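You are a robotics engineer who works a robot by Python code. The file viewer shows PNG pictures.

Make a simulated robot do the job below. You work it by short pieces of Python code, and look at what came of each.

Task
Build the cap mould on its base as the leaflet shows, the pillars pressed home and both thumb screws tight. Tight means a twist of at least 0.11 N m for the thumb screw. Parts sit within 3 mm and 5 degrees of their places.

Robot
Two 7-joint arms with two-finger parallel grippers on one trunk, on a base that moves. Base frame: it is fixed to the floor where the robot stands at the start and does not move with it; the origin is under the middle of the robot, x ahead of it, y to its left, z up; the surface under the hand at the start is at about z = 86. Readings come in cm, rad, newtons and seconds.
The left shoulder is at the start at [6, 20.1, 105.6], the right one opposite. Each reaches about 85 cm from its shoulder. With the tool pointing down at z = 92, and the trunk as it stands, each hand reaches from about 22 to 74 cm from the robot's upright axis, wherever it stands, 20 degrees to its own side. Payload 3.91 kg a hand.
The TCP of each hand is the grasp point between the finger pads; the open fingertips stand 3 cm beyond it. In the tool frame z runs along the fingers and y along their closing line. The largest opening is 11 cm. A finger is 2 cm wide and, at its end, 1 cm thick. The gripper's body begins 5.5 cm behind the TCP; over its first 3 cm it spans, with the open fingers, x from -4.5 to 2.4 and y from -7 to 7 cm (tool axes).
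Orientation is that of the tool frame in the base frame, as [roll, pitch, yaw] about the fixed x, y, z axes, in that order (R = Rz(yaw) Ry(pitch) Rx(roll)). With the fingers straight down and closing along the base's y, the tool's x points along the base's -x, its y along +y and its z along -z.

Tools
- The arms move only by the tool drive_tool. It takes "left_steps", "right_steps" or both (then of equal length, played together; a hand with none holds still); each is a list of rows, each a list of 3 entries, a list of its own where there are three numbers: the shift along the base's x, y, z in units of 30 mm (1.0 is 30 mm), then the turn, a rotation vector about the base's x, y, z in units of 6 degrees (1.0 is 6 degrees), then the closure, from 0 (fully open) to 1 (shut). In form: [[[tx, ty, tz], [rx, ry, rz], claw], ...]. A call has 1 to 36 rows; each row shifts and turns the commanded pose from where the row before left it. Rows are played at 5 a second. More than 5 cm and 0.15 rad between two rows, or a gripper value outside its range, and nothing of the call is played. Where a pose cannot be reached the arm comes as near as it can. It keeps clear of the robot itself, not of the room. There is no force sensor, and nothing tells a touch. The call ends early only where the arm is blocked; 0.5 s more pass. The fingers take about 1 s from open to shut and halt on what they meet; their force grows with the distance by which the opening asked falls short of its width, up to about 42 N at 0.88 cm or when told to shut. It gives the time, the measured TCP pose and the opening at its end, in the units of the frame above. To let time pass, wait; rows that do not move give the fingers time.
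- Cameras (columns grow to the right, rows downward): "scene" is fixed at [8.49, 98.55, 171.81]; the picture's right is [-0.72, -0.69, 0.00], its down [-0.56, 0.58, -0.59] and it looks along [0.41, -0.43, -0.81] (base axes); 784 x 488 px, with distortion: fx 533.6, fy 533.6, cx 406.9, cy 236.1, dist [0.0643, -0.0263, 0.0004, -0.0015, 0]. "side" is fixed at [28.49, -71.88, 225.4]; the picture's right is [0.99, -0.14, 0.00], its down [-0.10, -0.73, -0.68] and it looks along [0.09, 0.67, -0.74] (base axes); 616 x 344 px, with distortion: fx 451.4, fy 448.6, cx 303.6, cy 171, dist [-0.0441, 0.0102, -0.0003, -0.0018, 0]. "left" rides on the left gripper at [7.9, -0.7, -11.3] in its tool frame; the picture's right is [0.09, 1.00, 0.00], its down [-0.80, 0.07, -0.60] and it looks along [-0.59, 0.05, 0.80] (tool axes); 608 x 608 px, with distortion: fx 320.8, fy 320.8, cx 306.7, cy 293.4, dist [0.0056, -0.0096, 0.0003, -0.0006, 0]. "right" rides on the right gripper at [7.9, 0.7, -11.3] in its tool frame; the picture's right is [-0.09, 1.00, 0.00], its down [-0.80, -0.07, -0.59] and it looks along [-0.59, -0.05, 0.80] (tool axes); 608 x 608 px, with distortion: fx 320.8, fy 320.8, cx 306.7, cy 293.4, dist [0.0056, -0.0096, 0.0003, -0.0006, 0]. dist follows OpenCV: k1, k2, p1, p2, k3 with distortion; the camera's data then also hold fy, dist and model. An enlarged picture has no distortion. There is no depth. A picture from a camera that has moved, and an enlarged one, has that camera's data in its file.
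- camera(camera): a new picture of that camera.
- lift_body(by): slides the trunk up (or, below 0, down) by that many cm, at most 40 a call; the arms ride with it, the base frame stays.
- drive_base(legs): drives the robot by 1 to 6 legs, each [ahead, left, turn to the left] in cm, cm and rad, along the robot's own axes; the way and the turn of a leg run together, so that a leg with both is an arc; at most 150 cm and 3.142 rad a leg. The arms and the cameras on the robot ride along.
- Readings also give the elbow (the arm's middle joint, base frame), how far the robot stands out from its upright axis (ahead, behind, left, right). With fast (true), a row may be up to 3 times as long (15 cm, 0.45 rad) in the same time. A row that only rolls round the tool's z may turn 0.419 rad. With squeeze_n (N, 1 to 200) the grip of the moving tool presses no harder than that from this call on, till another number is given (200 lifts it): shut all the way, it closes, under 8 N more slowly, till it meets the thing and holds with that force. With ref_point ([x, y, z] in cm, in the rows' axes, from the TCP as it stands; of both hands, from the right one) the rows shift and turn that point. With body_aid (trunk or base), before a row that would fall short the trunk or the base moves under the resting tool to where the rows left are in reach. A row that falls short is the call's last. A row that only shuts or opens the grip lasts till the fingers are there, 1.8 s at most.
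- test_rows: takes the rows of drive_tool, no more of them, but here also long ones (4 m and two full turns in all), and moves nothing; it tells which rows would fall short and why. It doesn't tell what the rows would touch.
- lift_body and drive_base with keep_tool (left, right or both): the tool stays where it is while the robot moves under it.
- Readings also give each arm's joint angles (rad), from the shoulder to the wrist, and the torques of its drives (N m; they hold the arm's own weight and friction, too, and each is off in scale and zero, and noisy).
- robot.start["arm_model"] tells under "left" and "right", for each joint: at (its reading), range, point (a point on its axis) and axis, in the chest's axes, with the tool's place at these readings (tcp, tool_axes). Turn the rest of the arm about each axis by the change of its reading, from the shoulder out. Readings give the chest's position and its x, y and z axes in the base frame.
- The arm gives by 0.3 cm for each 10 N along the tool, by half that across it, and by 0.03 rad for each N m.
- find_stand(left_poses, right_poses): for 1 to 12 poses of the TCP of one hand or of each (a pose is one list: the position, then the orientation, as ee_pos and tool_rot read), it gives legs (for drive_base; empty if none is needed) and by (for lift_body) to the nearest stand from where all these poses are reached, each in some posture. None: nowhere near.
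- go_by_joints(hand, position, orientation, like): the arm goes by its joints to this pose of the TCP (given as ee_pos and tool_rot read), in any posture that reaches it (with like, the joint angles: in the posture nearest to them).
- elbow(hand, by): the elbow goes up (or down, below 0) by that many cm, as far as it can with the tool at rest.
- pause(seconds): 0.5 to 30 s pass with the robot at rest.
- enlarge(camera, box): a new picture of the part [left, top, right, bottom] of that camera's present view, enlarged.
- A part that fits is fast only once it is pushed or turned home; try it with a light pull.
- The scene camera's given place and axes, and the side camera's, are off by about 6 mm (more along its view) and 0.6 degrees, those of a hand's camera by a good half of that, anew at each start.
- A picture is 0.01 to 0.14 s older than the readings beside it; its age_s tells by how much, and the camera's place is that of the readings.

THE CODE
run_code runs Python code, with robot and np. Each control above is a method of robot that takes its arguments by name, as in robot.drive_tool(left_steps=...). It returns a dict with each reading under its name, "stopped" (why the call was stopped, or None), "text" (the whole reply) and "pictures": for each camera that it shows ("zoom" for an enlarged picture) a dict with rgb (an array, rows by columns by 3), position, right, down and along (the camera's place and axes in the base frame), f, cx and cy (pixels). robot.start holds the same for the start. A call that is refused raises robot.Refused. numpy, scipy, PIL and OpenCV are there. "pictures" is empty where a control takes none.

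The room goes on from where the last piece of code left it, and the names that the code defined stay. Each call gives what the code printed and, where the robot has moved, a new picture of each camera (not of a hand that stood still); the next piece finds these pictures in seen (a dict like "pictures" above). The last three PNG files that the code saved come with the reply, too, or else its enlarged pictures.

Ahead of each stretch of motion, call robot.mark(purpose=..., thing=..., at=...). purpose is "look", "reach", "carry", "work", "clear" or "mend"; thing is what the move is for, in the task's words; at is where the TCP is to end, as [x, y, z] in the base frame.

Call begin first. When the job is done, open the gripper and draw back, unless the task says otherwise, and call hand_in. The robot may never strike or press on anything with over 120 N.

Request:
begin()

```text
The code runs in /workdir/runs/start0.
time_s: 0.0
left_ee_pos: [14.98, 46.99, 119.5]
left_tool_rot: [-3.141, -0.001, -3.141]
left_opening: 10.96
left_joint angles: [1.03, -0.407, 0.024, 1.63, -0.175, 1.618, -1.04]
left_joint torques: [0.01, -3.8, 0.87, -5.35, -0.01, 0.05, -0.01]
left_elbow: [-1.1, 20.1, 138.72]
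right_ee_pos: [43.99, 7.13, 110.73]
right_tool_rot: [-3.141, -0.003, -3.141]
right_opening: 10.99
right_joint angles: [-0.534, 0.731, 0.361, 1.22, -0.469, 1.511, 0.937]
right_joint torques: [-3.94, -13.45, 3.09, -7.16, 0.14, -0.17, 0.07]
right_elbow: [25.27, -18.05, 133.13]
trunk travel left (down, up): [-50.0, 9.0]
robot x, y, heading: [-0.26, 0.43, 0.003]
stands out: [49.2, 28.7, 54.0, 29.6]
chest position: [0.14, 0.08, 105.56]
chest axes: [[1.0, 0.0, -0.0011], [0.0, 1.0, -0.0009], [0.0011, 0.0009, 1.0]]
at 0 s; pictures: scene, right, left, side
```

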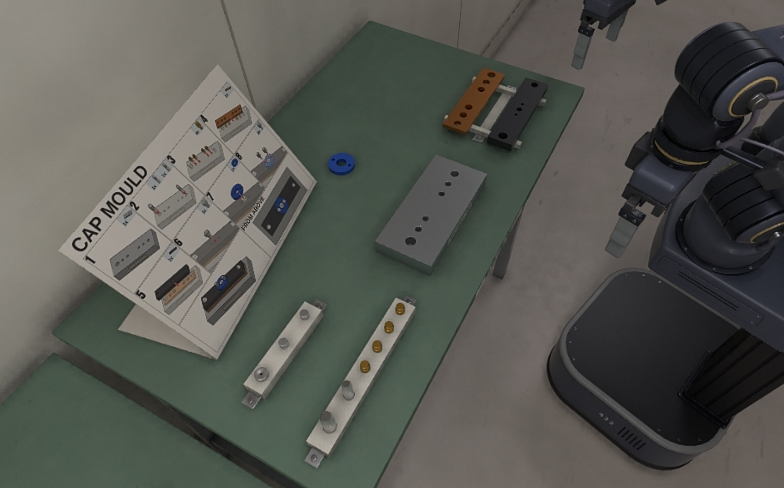

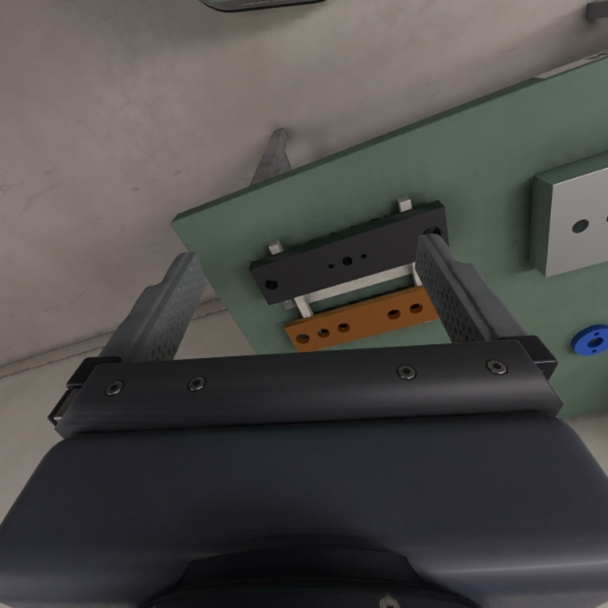

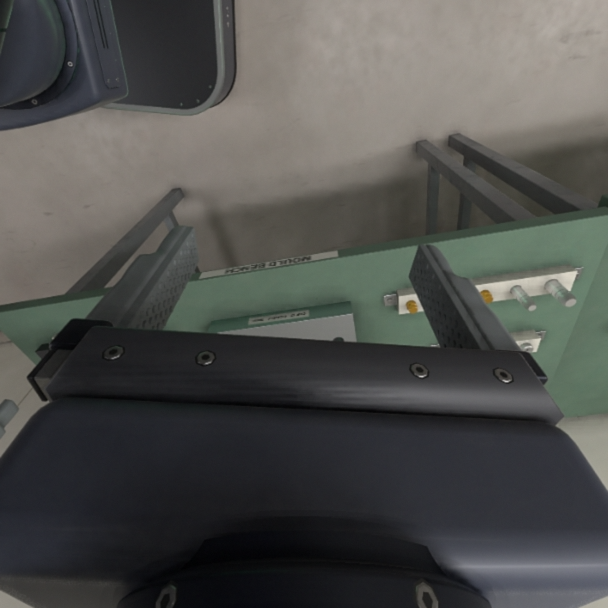

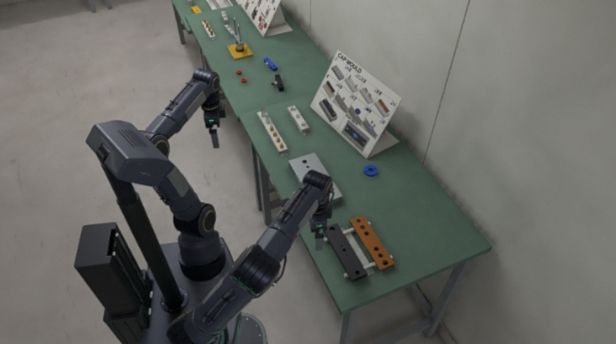

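```python
import json
print(robot.start.keys())
for k,v in robot.start.items():
    if k not in('pictures','text'): print(k, v)
from PIL import Image
def save(p,name):
    Image.fromarray(p['rgb'] if isinstance(p,dict) else p).save(name)
r=robot.enlarge(camera='scene',box=[50,50,330,370]); 
z=r['pictures']['zoom']; print(z['rgb'].shape,{k:v for k,v in z.items() if k!='rgb'})
save(z,'leaf.png')
```

```text
dict_keys(['stopped', 'text', 'time_s', 'left_ee_pos', 'left_tool_rot', 'left_opening', 'left_joint angles', 'left_joint torques', 'left_elbow', 'right_ee_pos', 'right_tool_rot', 'right_opening', 'right_joint angles', 'right_joint torques', 'right_elbow', 'trunk travel left (down, up)', 'robot x, y, heading', 'stands out', 'chest position', 'chest axes', 'pictures', 'arm_model'])
stopped None
time_s 0.0
left_ee_pos [14.98, 46.99, 119.5]
left_tool_rot [-3.141, -0.001, -3.141]
left_opening 10.96
left_joint angles [1.03, -0.407, 0.024, 1.63, -0.175, 1.618, -1.04]
left_joint torques [0.01, -3.8, 0.87, -5.35, -0.01, 0.05, -0.01]
left_elbow [-1.1, 20.1, 138.72]
right_ee_pos [43.99, 7.13, 110.73]
right_tool_rot [-3.141, -0.003, -3.141]
right_opening 10.99
right_joint angles [-0.534, 0.731, 0.361, 1.22, -0.469, 1.511, 0.937]
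right_joint torques [-3.94, -13.45, 3.09, -7.16, 0.14, -0.17, 0.07]
right_elbow [25.27, -18.05, 133.13]
trunk travel left (down, up) [-50.0, 9.0]
robot x, y, heading [-0.26, 0.43, 0.003]
stands out [49.2, 28.7, 54.0, 29.6]
chest position [0.14, 0.08, 105.56]
chest axes [[1.0, 0.0, -0.0011], [0.0, 1.0, -0.0009], [0.0011, 0.0009, 1.0]]
arm_model {'left': {'at': [1.02992, -0.40596, 0.02496, 1.63084, -0.17506, 1.61722, -1.04022], 'range': [[-2.25147, 2.25147], [-1.46608, 2.05949], [-2.56563, 2.56563], [0.03491, 2.6529], [-2.86234, 2.86234], [-2.00713, 2.00713], [-3.00197, 3.00197]], 'point': [[5.9, 14.54, -15.08], [5.89, 20.05, 0.05], [3.81, 20.01, 9.97], [-1.02, 19.92, 33.13], [4.02, 28.52, 33.61], [14.75, 46.79, 34.62], [14.76, 46.8, 27.62]], 'axis': [[-0.001, 0.3421, 0.9397], [-0.8571, 0.4838, -0.1771], [0.2044, 0.0039, -0.9789], [-0.845, 0.5055, -0.1745], [-0.5055, -0.8615, -0.0476], [-0.8625, 0.5061, -0.0005], [-0.001, -0.0008, 1.0]], 'slides': [False, False, False, False, False, False, False], 'tcp': [14.77, 46.81, 14.12], 'tool_axes': [[-1.0, 0.0001, -0.001], [0.0001, 1.0, 0.0008], [0.001, 0.0008, -1.0]]}, 'right': {'at': [-0.53459, 0.73147, 0.36076, 1.22086, -0.46932, 1.51093, 0.93759], 'range': [[-2.25147, 2.25147], [-1.46608, 2.05949], [-2.56563, 2.56563], [0.03491, 2.6529], [-2.86234, 2.86234], [-2.00713, 2.00713], [-3.00197, 3.00197]], 'point': [[5.9, -14.7, -15.1], [5.89, -20.24, 0.01], [11.7, -19.59, 8.29], [25.28, -18.08, 27.61], [31.19, -10.05, 27.02], [43.73, 7.02, 25.78], [43.73, 7.03, 18.78]], 'axis': [[0.001, 0.3438, -0.9391], [-0.5098, 0.8081, 0.2952], [0.5739, 0.0638, 0.8164], [-0.7032, 0.5494, 0.4514], [0.5911, 0.8045, -0.0584], [-0.8059, 0.5921, -0.0002], [0.001, 0.001, -1.0]], 'slides': [False, False, False, False, False, False, False], 'tcp': [43.75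, 7.04, 5.28], 'tool_axes': [[-1.0, 0.0004, -0.001], [0.0004, 1.0, 0.001], [0.001, 0.001, -1.0]]}}
(488, 784, 3) {'position': array([  8.49,  98.55, 171.81]), 'right': array([-0.7211, -0.6929,  0.    ]), 'down': array([-0.5593,  0.582 , -0.5904]), 'along': array([ 0.409 , -0.4257, -0.8071]), 'f': 820.3, 'cx': 615.6, 'cy': 283.6, 'age_s': 0.091}
at 0 s; pictures: leaf.png
```

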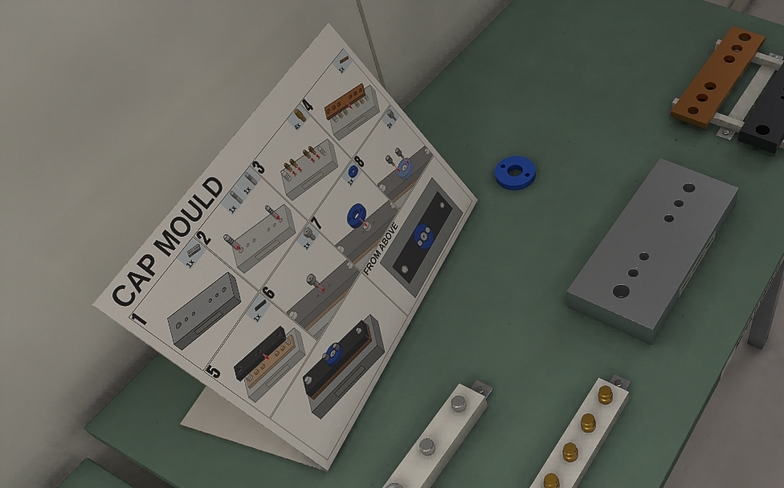

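```python
import cv2
def ray(p,u,v):
    d=np.array(p['along'])+np.array(p['right'])*(u-p['cx'])/p['f']+np.array(p['down'])*(v-p['cy'])/p['f']
    return d/np.linalg.norm(d)
def hit(p,u,v,z):
    d=ray(p,u,v); o=np.array(p['position'],float)
    return o+d*(z-o[2])/d[2]
def proj(p,P):
    P=np.asarray(P,float)-np.array(p['position'])
    w=P@np.array(p['along'])
    return np.stack([p['cx']+p['f']*(P@np.array(p['right']))/w, p['cy']+p['f']*(P@np.array(p['down']))/w],-1)
def zoom(cam,box):
    return robot.enlarge(camera=cam,box=[int(b) for b in box])['pictures']['zoom']
z0=z
corners=np.array([[93,304],[329,23],[478,202],[327,471]],np.float32) # TL,TR,BR,BL in z0
W,H=2000,1400
Hm=cv2.getPerspectiveTransform(np.array([[0,0],[W,0],[W,H],[0,H]],np.float32),corners)
uu,vv=np.meshgrid(np.arange(W),np.arange(H))
q=np.stack([uu,vv,np.ones_like(uu)],-1)@Hm.T; q=q[...,:2]/q[...,2:]
xn=(q[...,0]-z0['cx'])/z0['f']; yn=(q[...,1]-z0['cy'])/z0['f']
out=np.zeros((H,W,3),np.uint8); best=np.full((H,W),-1e9)
for y0 in range(55,350,65):
  for x0 in range(50,320,110):
    t=zoom('scene',[x0,y0,x0+130,y0+81])
    D=np.array(z0['along'])+xn[...,None]*np.array(z0['right'])+yn[...,None]*np.array(z0['down'])
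    w=D@t['along']; mu=(t['cx']+t['f']*(D@t['right'])/w).astype(np.float32); mv=(t['cy']+t['f']*(D@t['down'])/w).astype(np.float32)
    im=cv2.remap(t['rgb'],mu,mv,cv2.INTER_CUBIC)
    sc=np.minimum(np.minimum(mu,783-mu),np.minimum(mv,487-mv))
    m=(sc>best)&(sc>0); out[m]=im[m]; best[m]=sc[m]
out=np.clip(out*1.5,0,255).astype(np.uint8)
save(out,'leaf_all.png'); save(out[150:1000,:1050],'leaf_L.png'); save(out[150:1000,950:],'leaf_R.png')
```

```text
at 0 s; pictures: leaf_all.png, leaf_L.png, leaf_R.png
```

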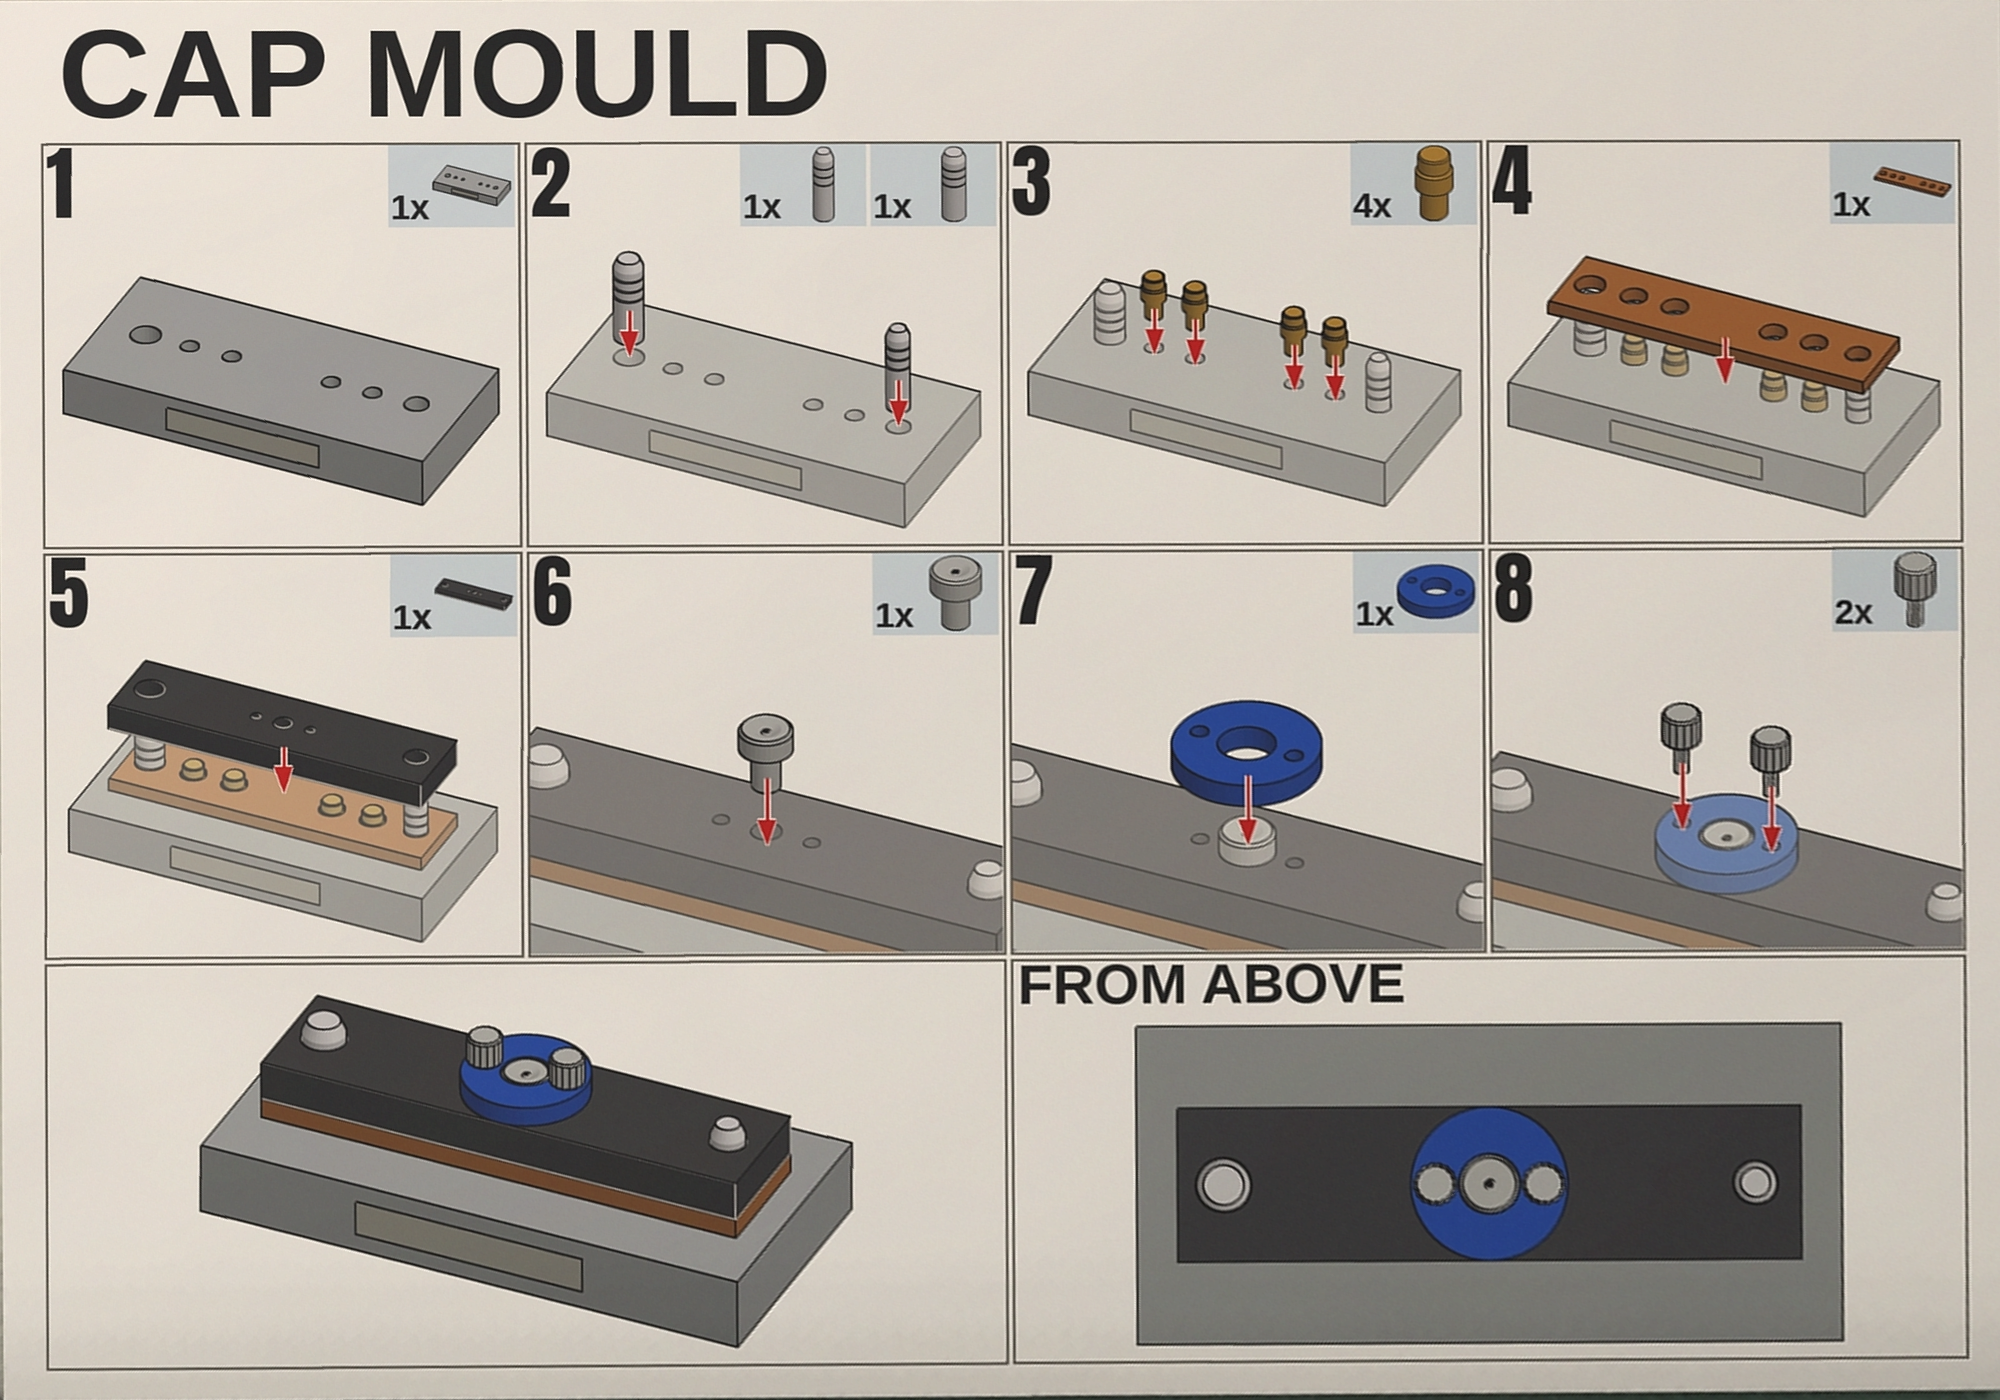

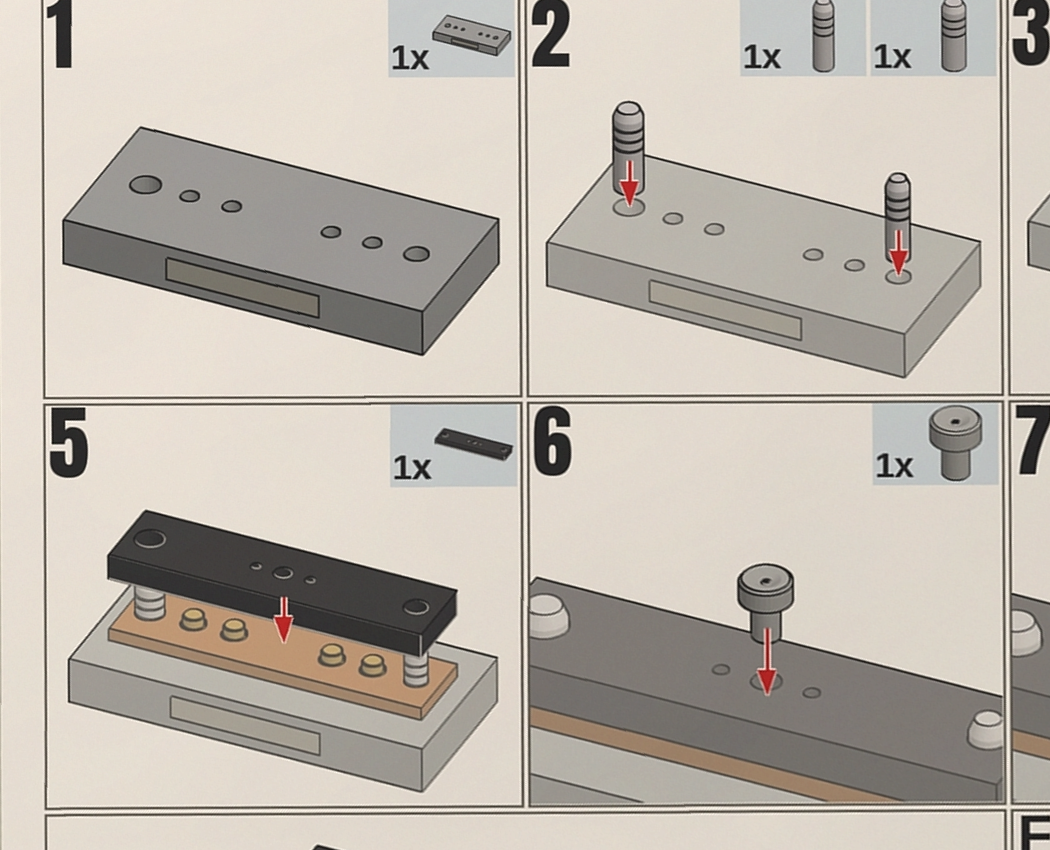

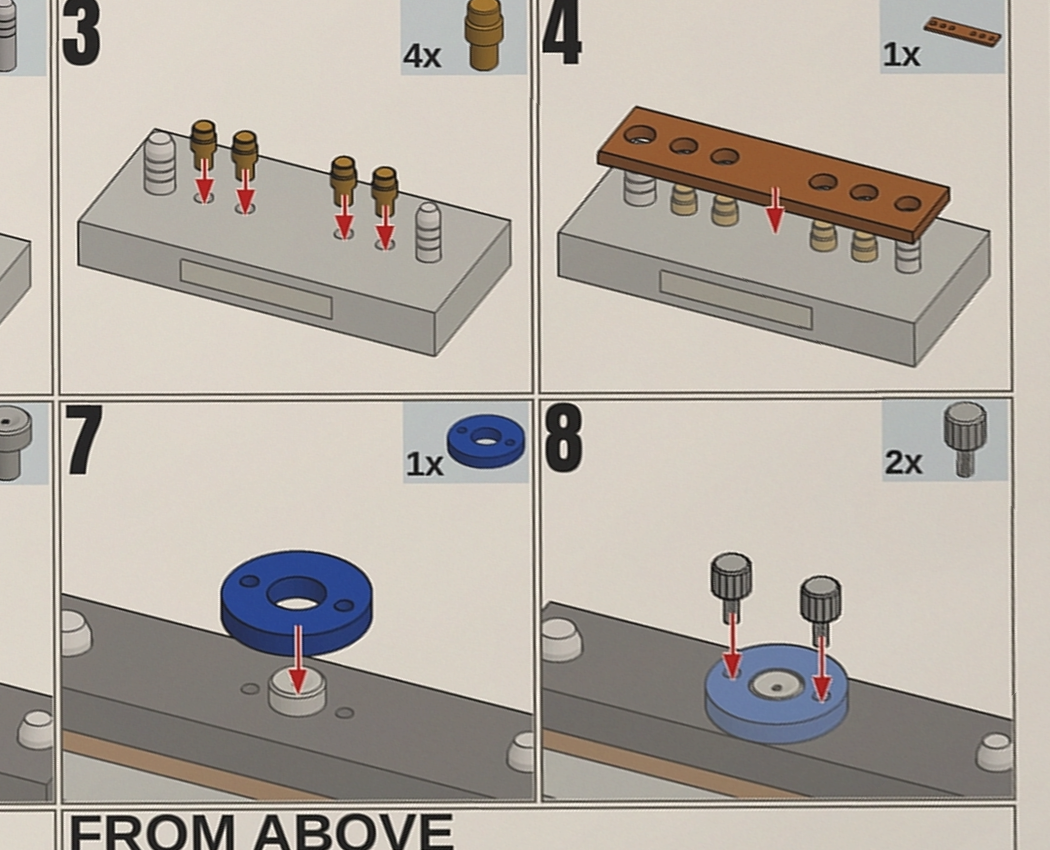

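```python
def up(im,s=2,g=1.5):
    return np.clip(cv2.resize(im,None,fx=s,fy=s,interpolation=cv2.INTER_CUBIC)*g,0,255).astype(np.uint8)
A=zoom('scene',[290,280,430,470]); B=zoom('scene',[230,290,340,415]); C=zoom('scene',[430,60,560,160])
save(up(A['rgb']),'a.png');save(up(B['rgb']),'b.png');save(up(C['rgb']),'c.png')
```

```text
at 0 s; pictures: a.png, b.png, c.png
```

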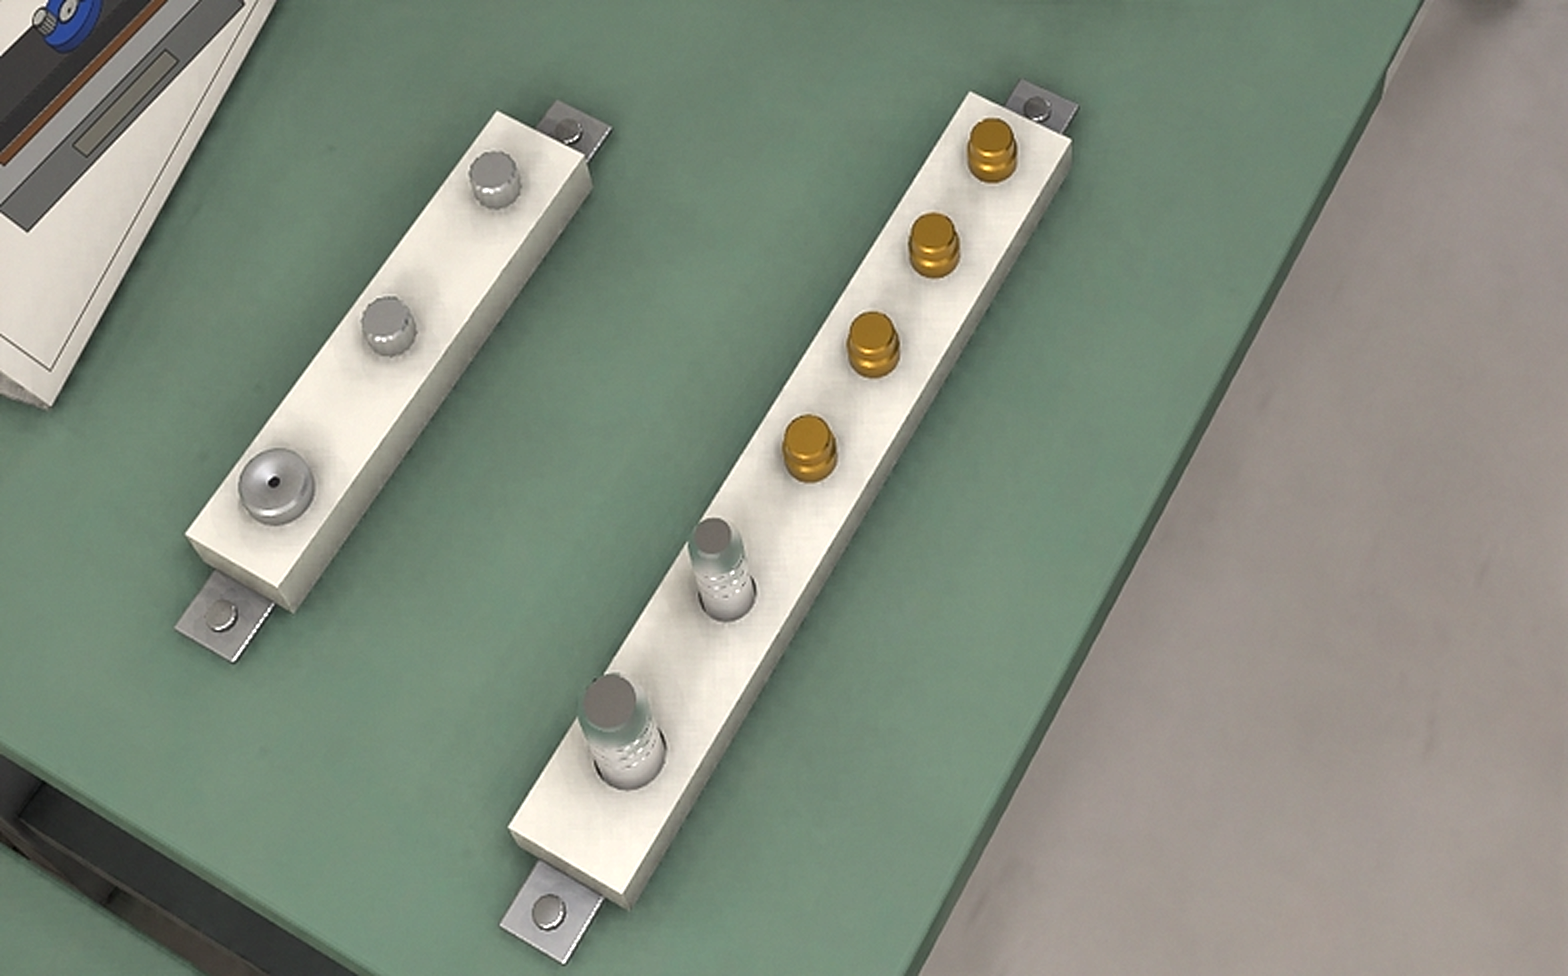

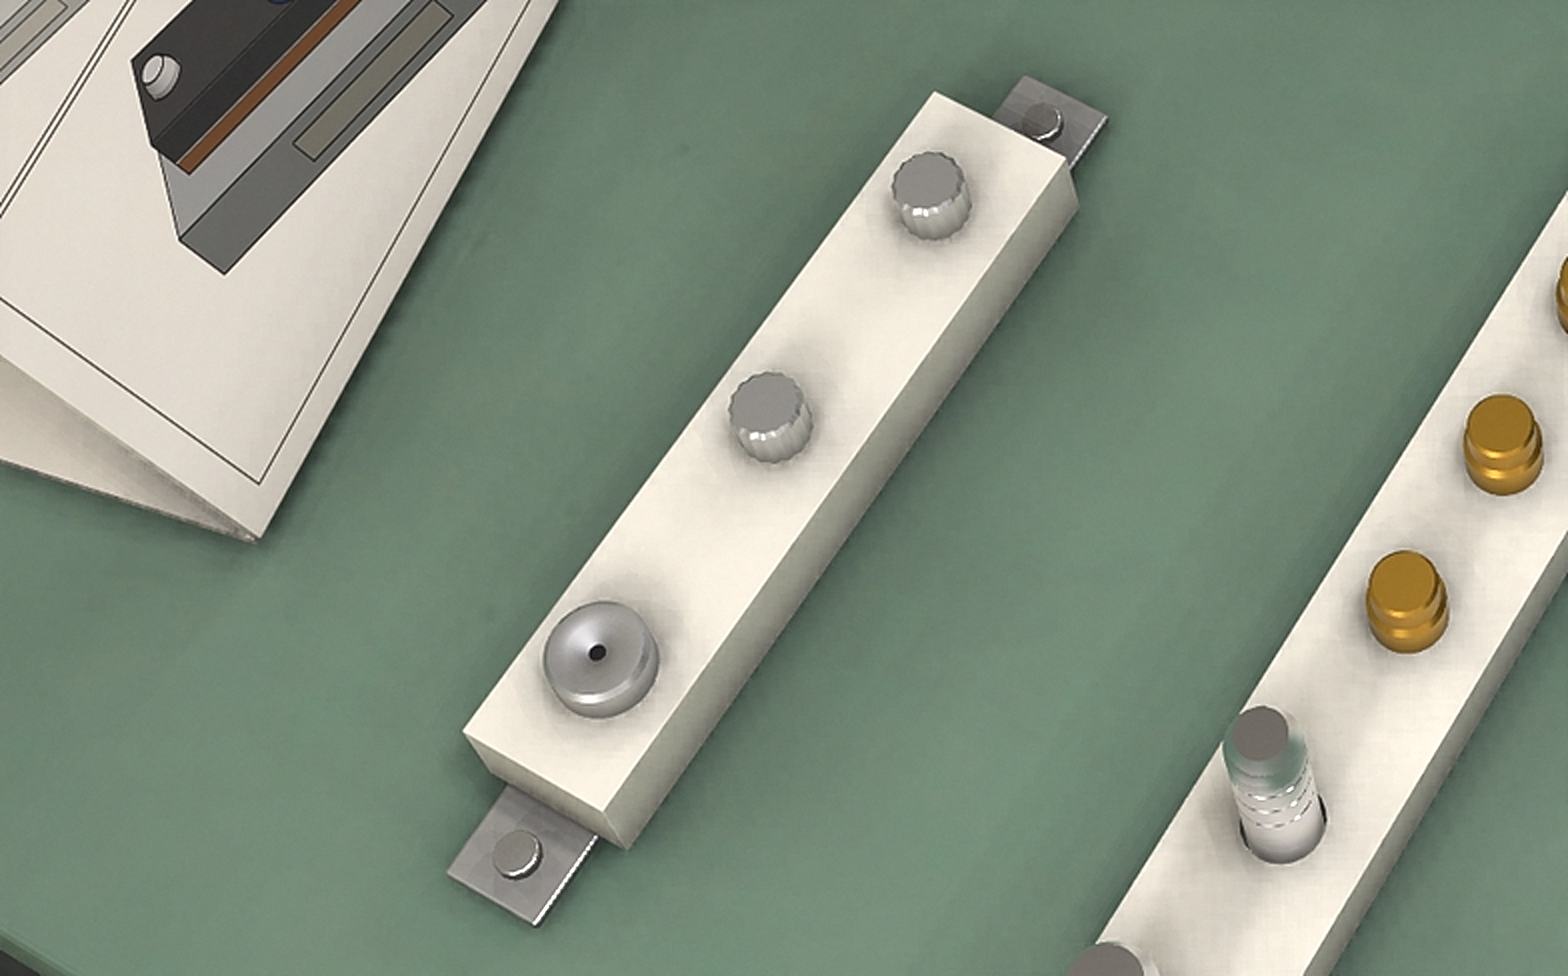

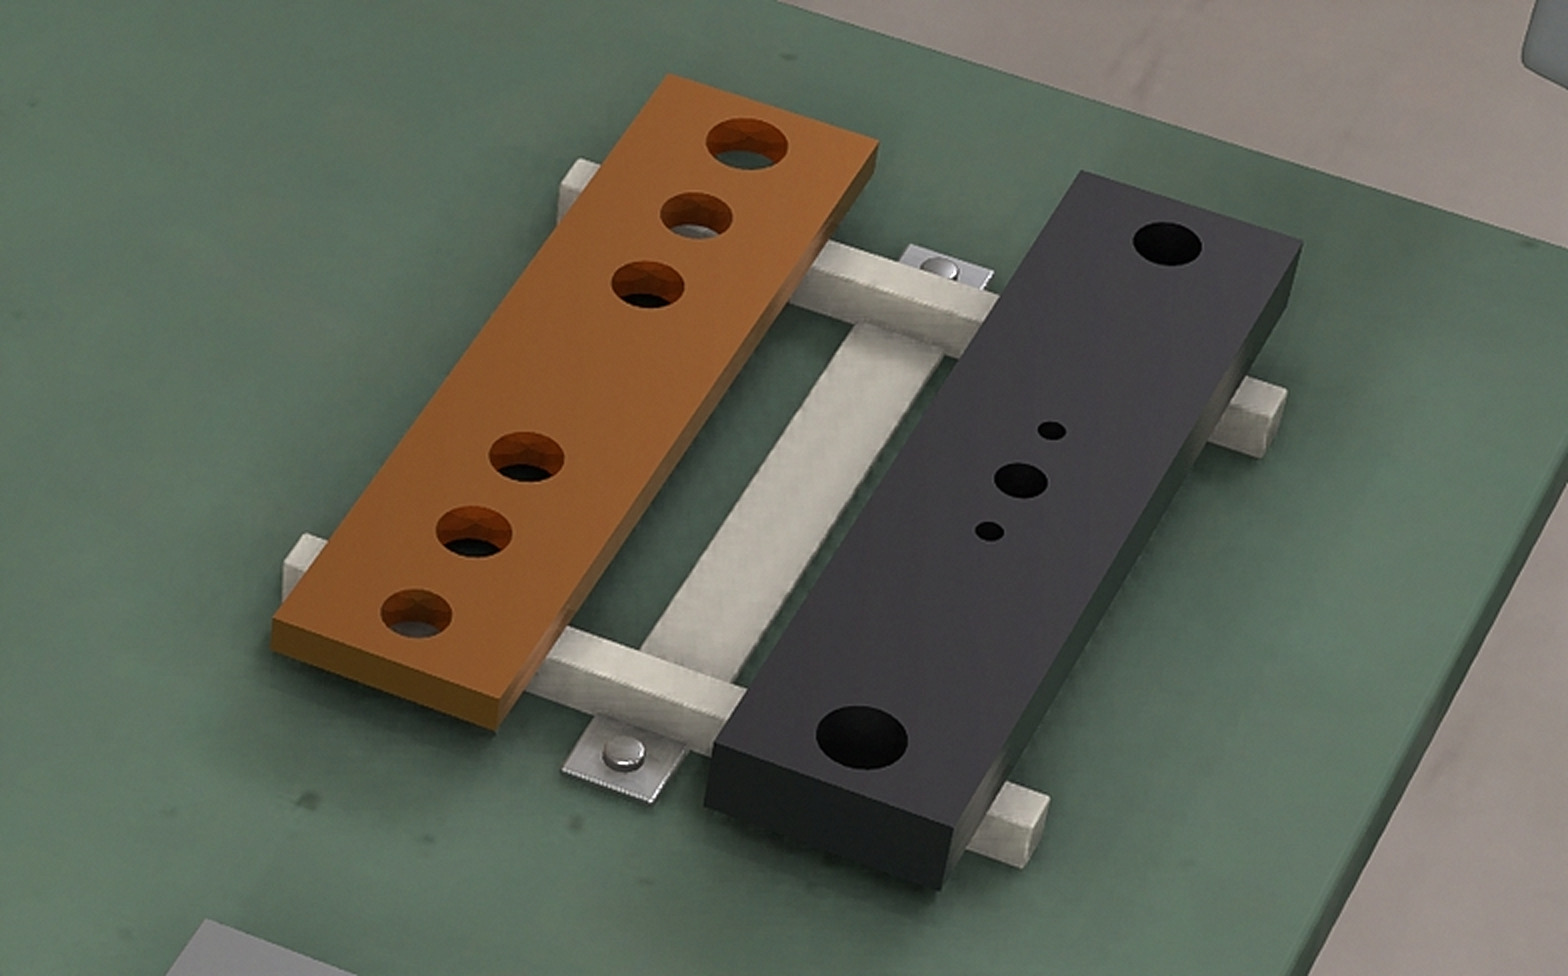

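```python
D_=zoom('scene',[365,148,500,282]); E=zoom('scene',[280,125,410,206]); F=zoom('right',[230,180,460,370])
save(up(D_['rgb']),'a.png');save(up(E['rgb']),'b.png');save(up(F['rgb']),'c.png')
for p in (A,B,C,D_,E,F): print({k:v for k,v in p.items() if k!='rgb'},p['rgb'].shape)
```

```text
{'position': array([  8.49,  98.55, 171.81]), 'right': array([-0.7211, -0.6929,  0.    ]), 'down': array([-0.5593,  0.582 , -0.5904]), 'along': array([ 0.409 , -0.4257, -0.8071]), 'f': 1390.3, 'cx': 513.4, 'cy': -114.1, 'age_s': 0.091} (488, 784, 3)
{'position': array([  8.49,  98.55, 171.81]), 'right': array([-0.7211, -0.6929,  0.    ]), 'down': array([-0.5593,  0.582 , -0.5904]), 'along': array([ 0.409 , -0.4257, -0.8071]), 'f': 2101.5, 'cx': 867.7, 'cy': -210.6, 'age_s': 0.091} (488, 784, 3)
{'position': array([  8.49,  98.55, 171.81]), 'right': array([-0.7211, -0.6929,  0.    ]), 'down': array([-0.5593,  0.582 , -0.5904]), 'along': array([ 0.409 , -0.4257, -0.8071]), 'f': 2624.3, 'cx': -39.6, 'cy': 860.9, 'age_s': 0.091} (488, 784, 3)
{'position': array([  8.49,  98.55, 171.81]), 'right': array([-0.7211, -0.6929,  0.    ]), 'down': array([-0.5593,  0.582 , -0.5904]), 'along': array([ 0.409 , -0.4257, -0.8071]), 'f': 1946.9, 'cx': 298.6, 'cy': 320.9, 'age_s': 0.091} (488, 784, 3)
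{'position': array([  8.49,  98.55, 171.81]), 'right': array([-0.7211, -0.6929,  0.    ]), 'down': array([-0.5593,  0.582 , -0.5904]), 'along': array([ 0.409 , -0.4257, -0.8071]), 'f': 3223.8, 'cx': 764.1, 'cy': 669.3, 'age_s': 0.091} (488, 784, 3)
{'position': array([ 36.21,   7.93, 122.06]), 'right': array([ 0.0891,  0.996 , -0.0019]), 'down': array([ 0.8011, -0.0705,  0.5944]), 'along': array([ 0.5919, -0.0545, -0.8042]), 'f': 848.1, 'cx': 202.4, 'cy': 352.7, 'age_s': 0.039} (608, 608, 3)
at 0 s; pictures: a.png, b.png, c.png
```

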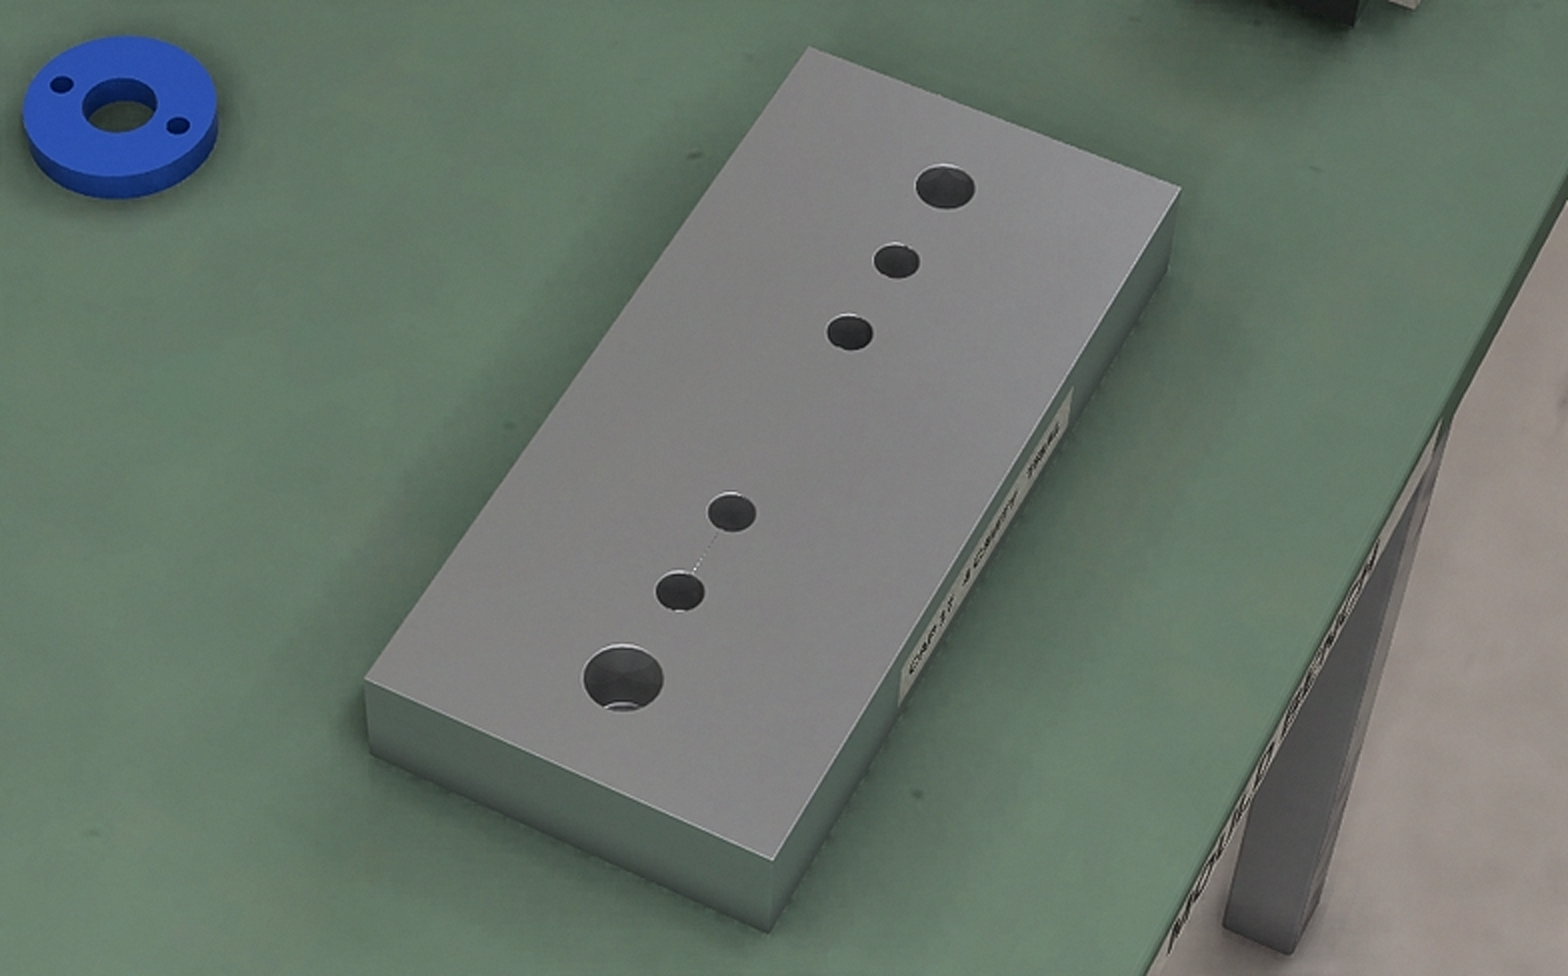

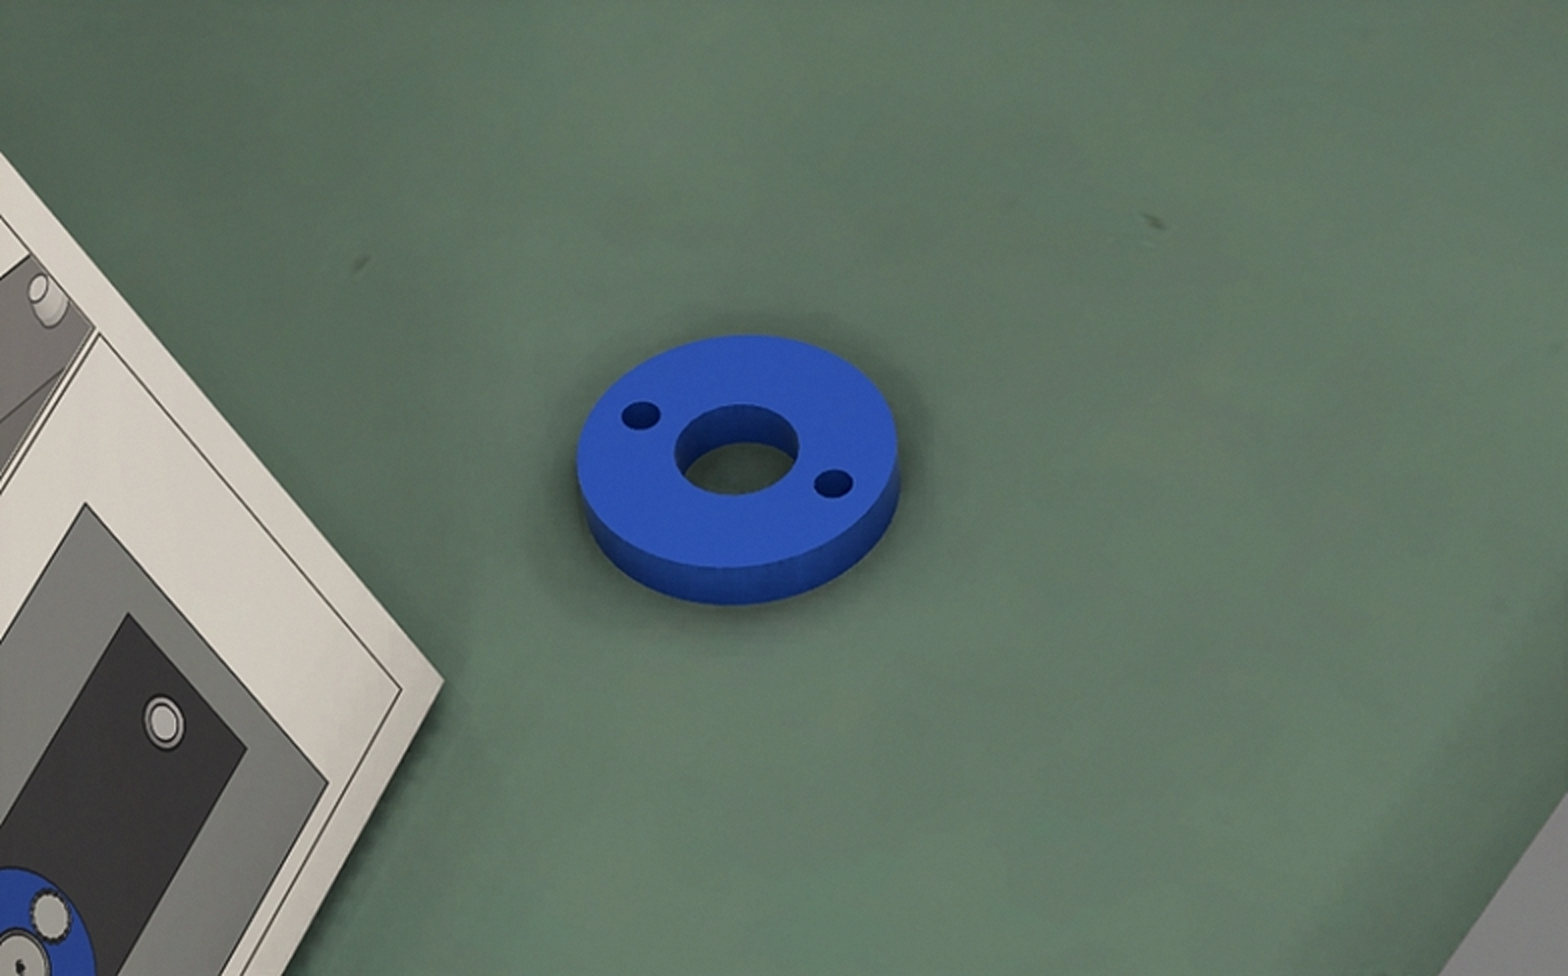

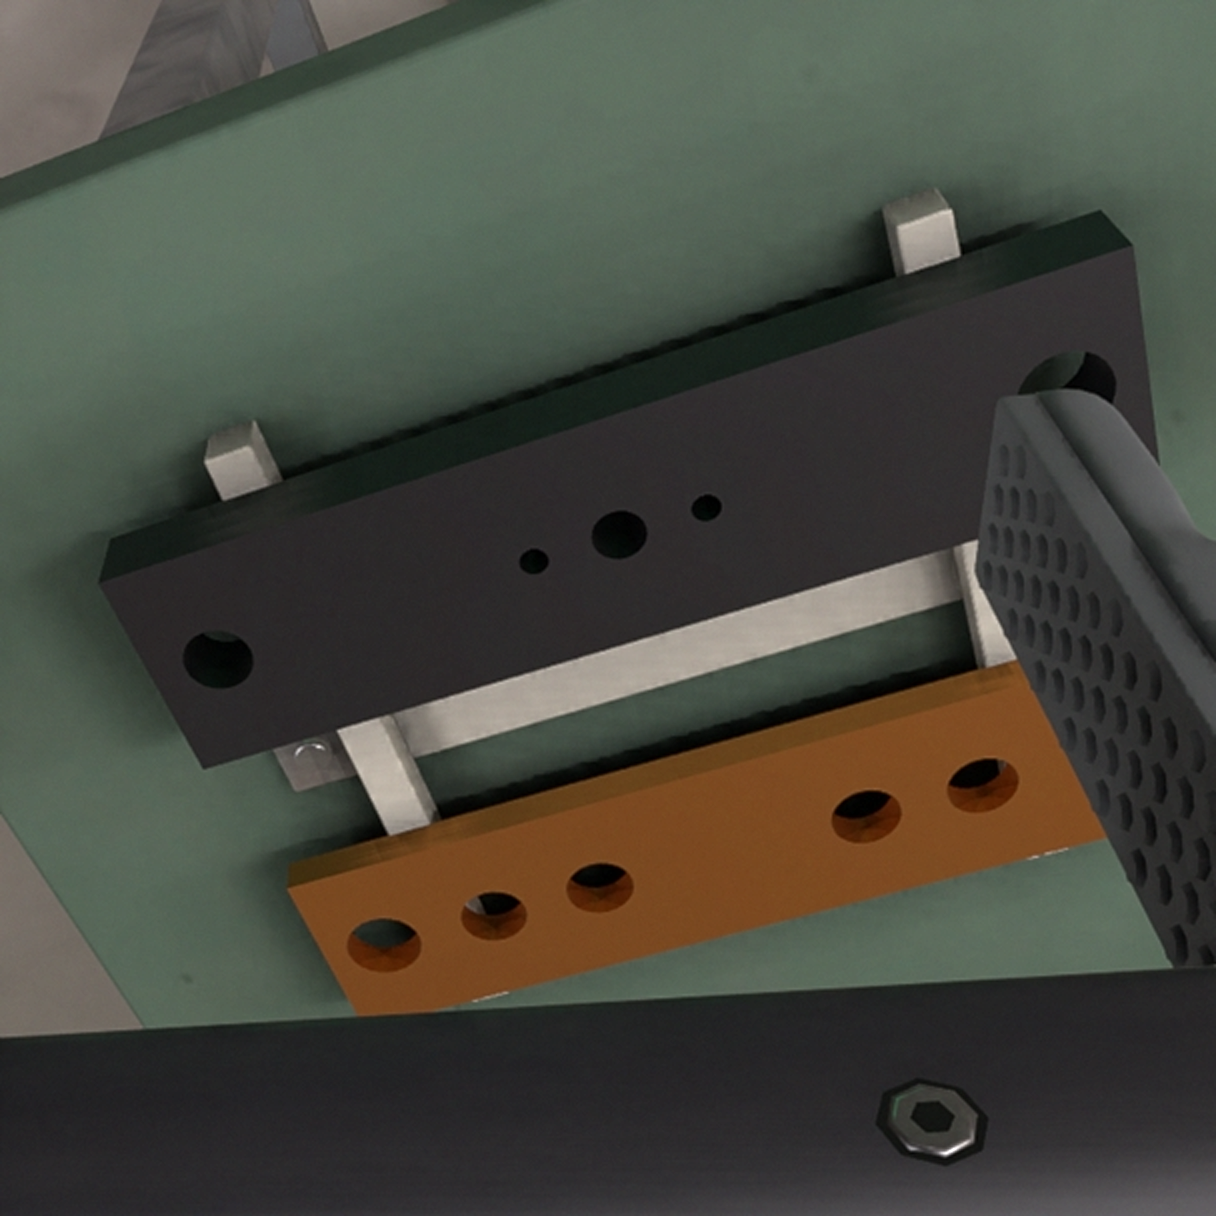

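```python
G=zoom('side',[235,95,355,185]); Hh=zoom('side',[290,150,420,290]); I=zoom('left',[380,230,600,380])
save(up(G['rgb'],2,1.3),'a.png');save(up(Hh['rgb'],2,1.3),'b.png');save(up(I['rgb'],2,1.2),'c.png')
for p in (G,Hh,I): print({k:v for k,v in p.items() if k!='rgb'},p['rgb'].shape)
```

```text
{'position': array([ 28.49, -71.88, 225.4 ]), 'right': array([ 0.9901, -0.1405,  0.    ]), 'down': array([-0.1037, -0.7303, -0.6752]), 'along': array([ 0.0949,  0.6685, -0.7377]), 'f': 1723.3, 'cx': 340.6, 'cy': 292.6, 'age_s': 0.105} (346, 616, 3)
{'position': array([ 28.49, -71.88, 225.4 ]), 'right': array([ 0.9901, -0.1405,  0.    ]), 'down': array([-0.1037, -0.7303, -0.6752]), 'along': array([ 0.0949,  0.6685, -0.7377]), 'f': 1103.3, 'cx': 181.1, 'cy': 51.7, 'age_s': 0.105} (346, 616, 3)
{'position': array([  7.27,  46.41, 130.86]), 'right': array([-0.0872,  0.9962, -0.0017]), 'down': array([0.8023, 0.0713, 0.5927]), 'along': array([ 0.5905,  0.0502, -0.8055]), 'f': 881.4, 'cx': -201.4, 'cy': 272.1, 'age_s': 0.052} (608, 608, 3)
at 0 s; pictures: a.png, b.png, c.png
```

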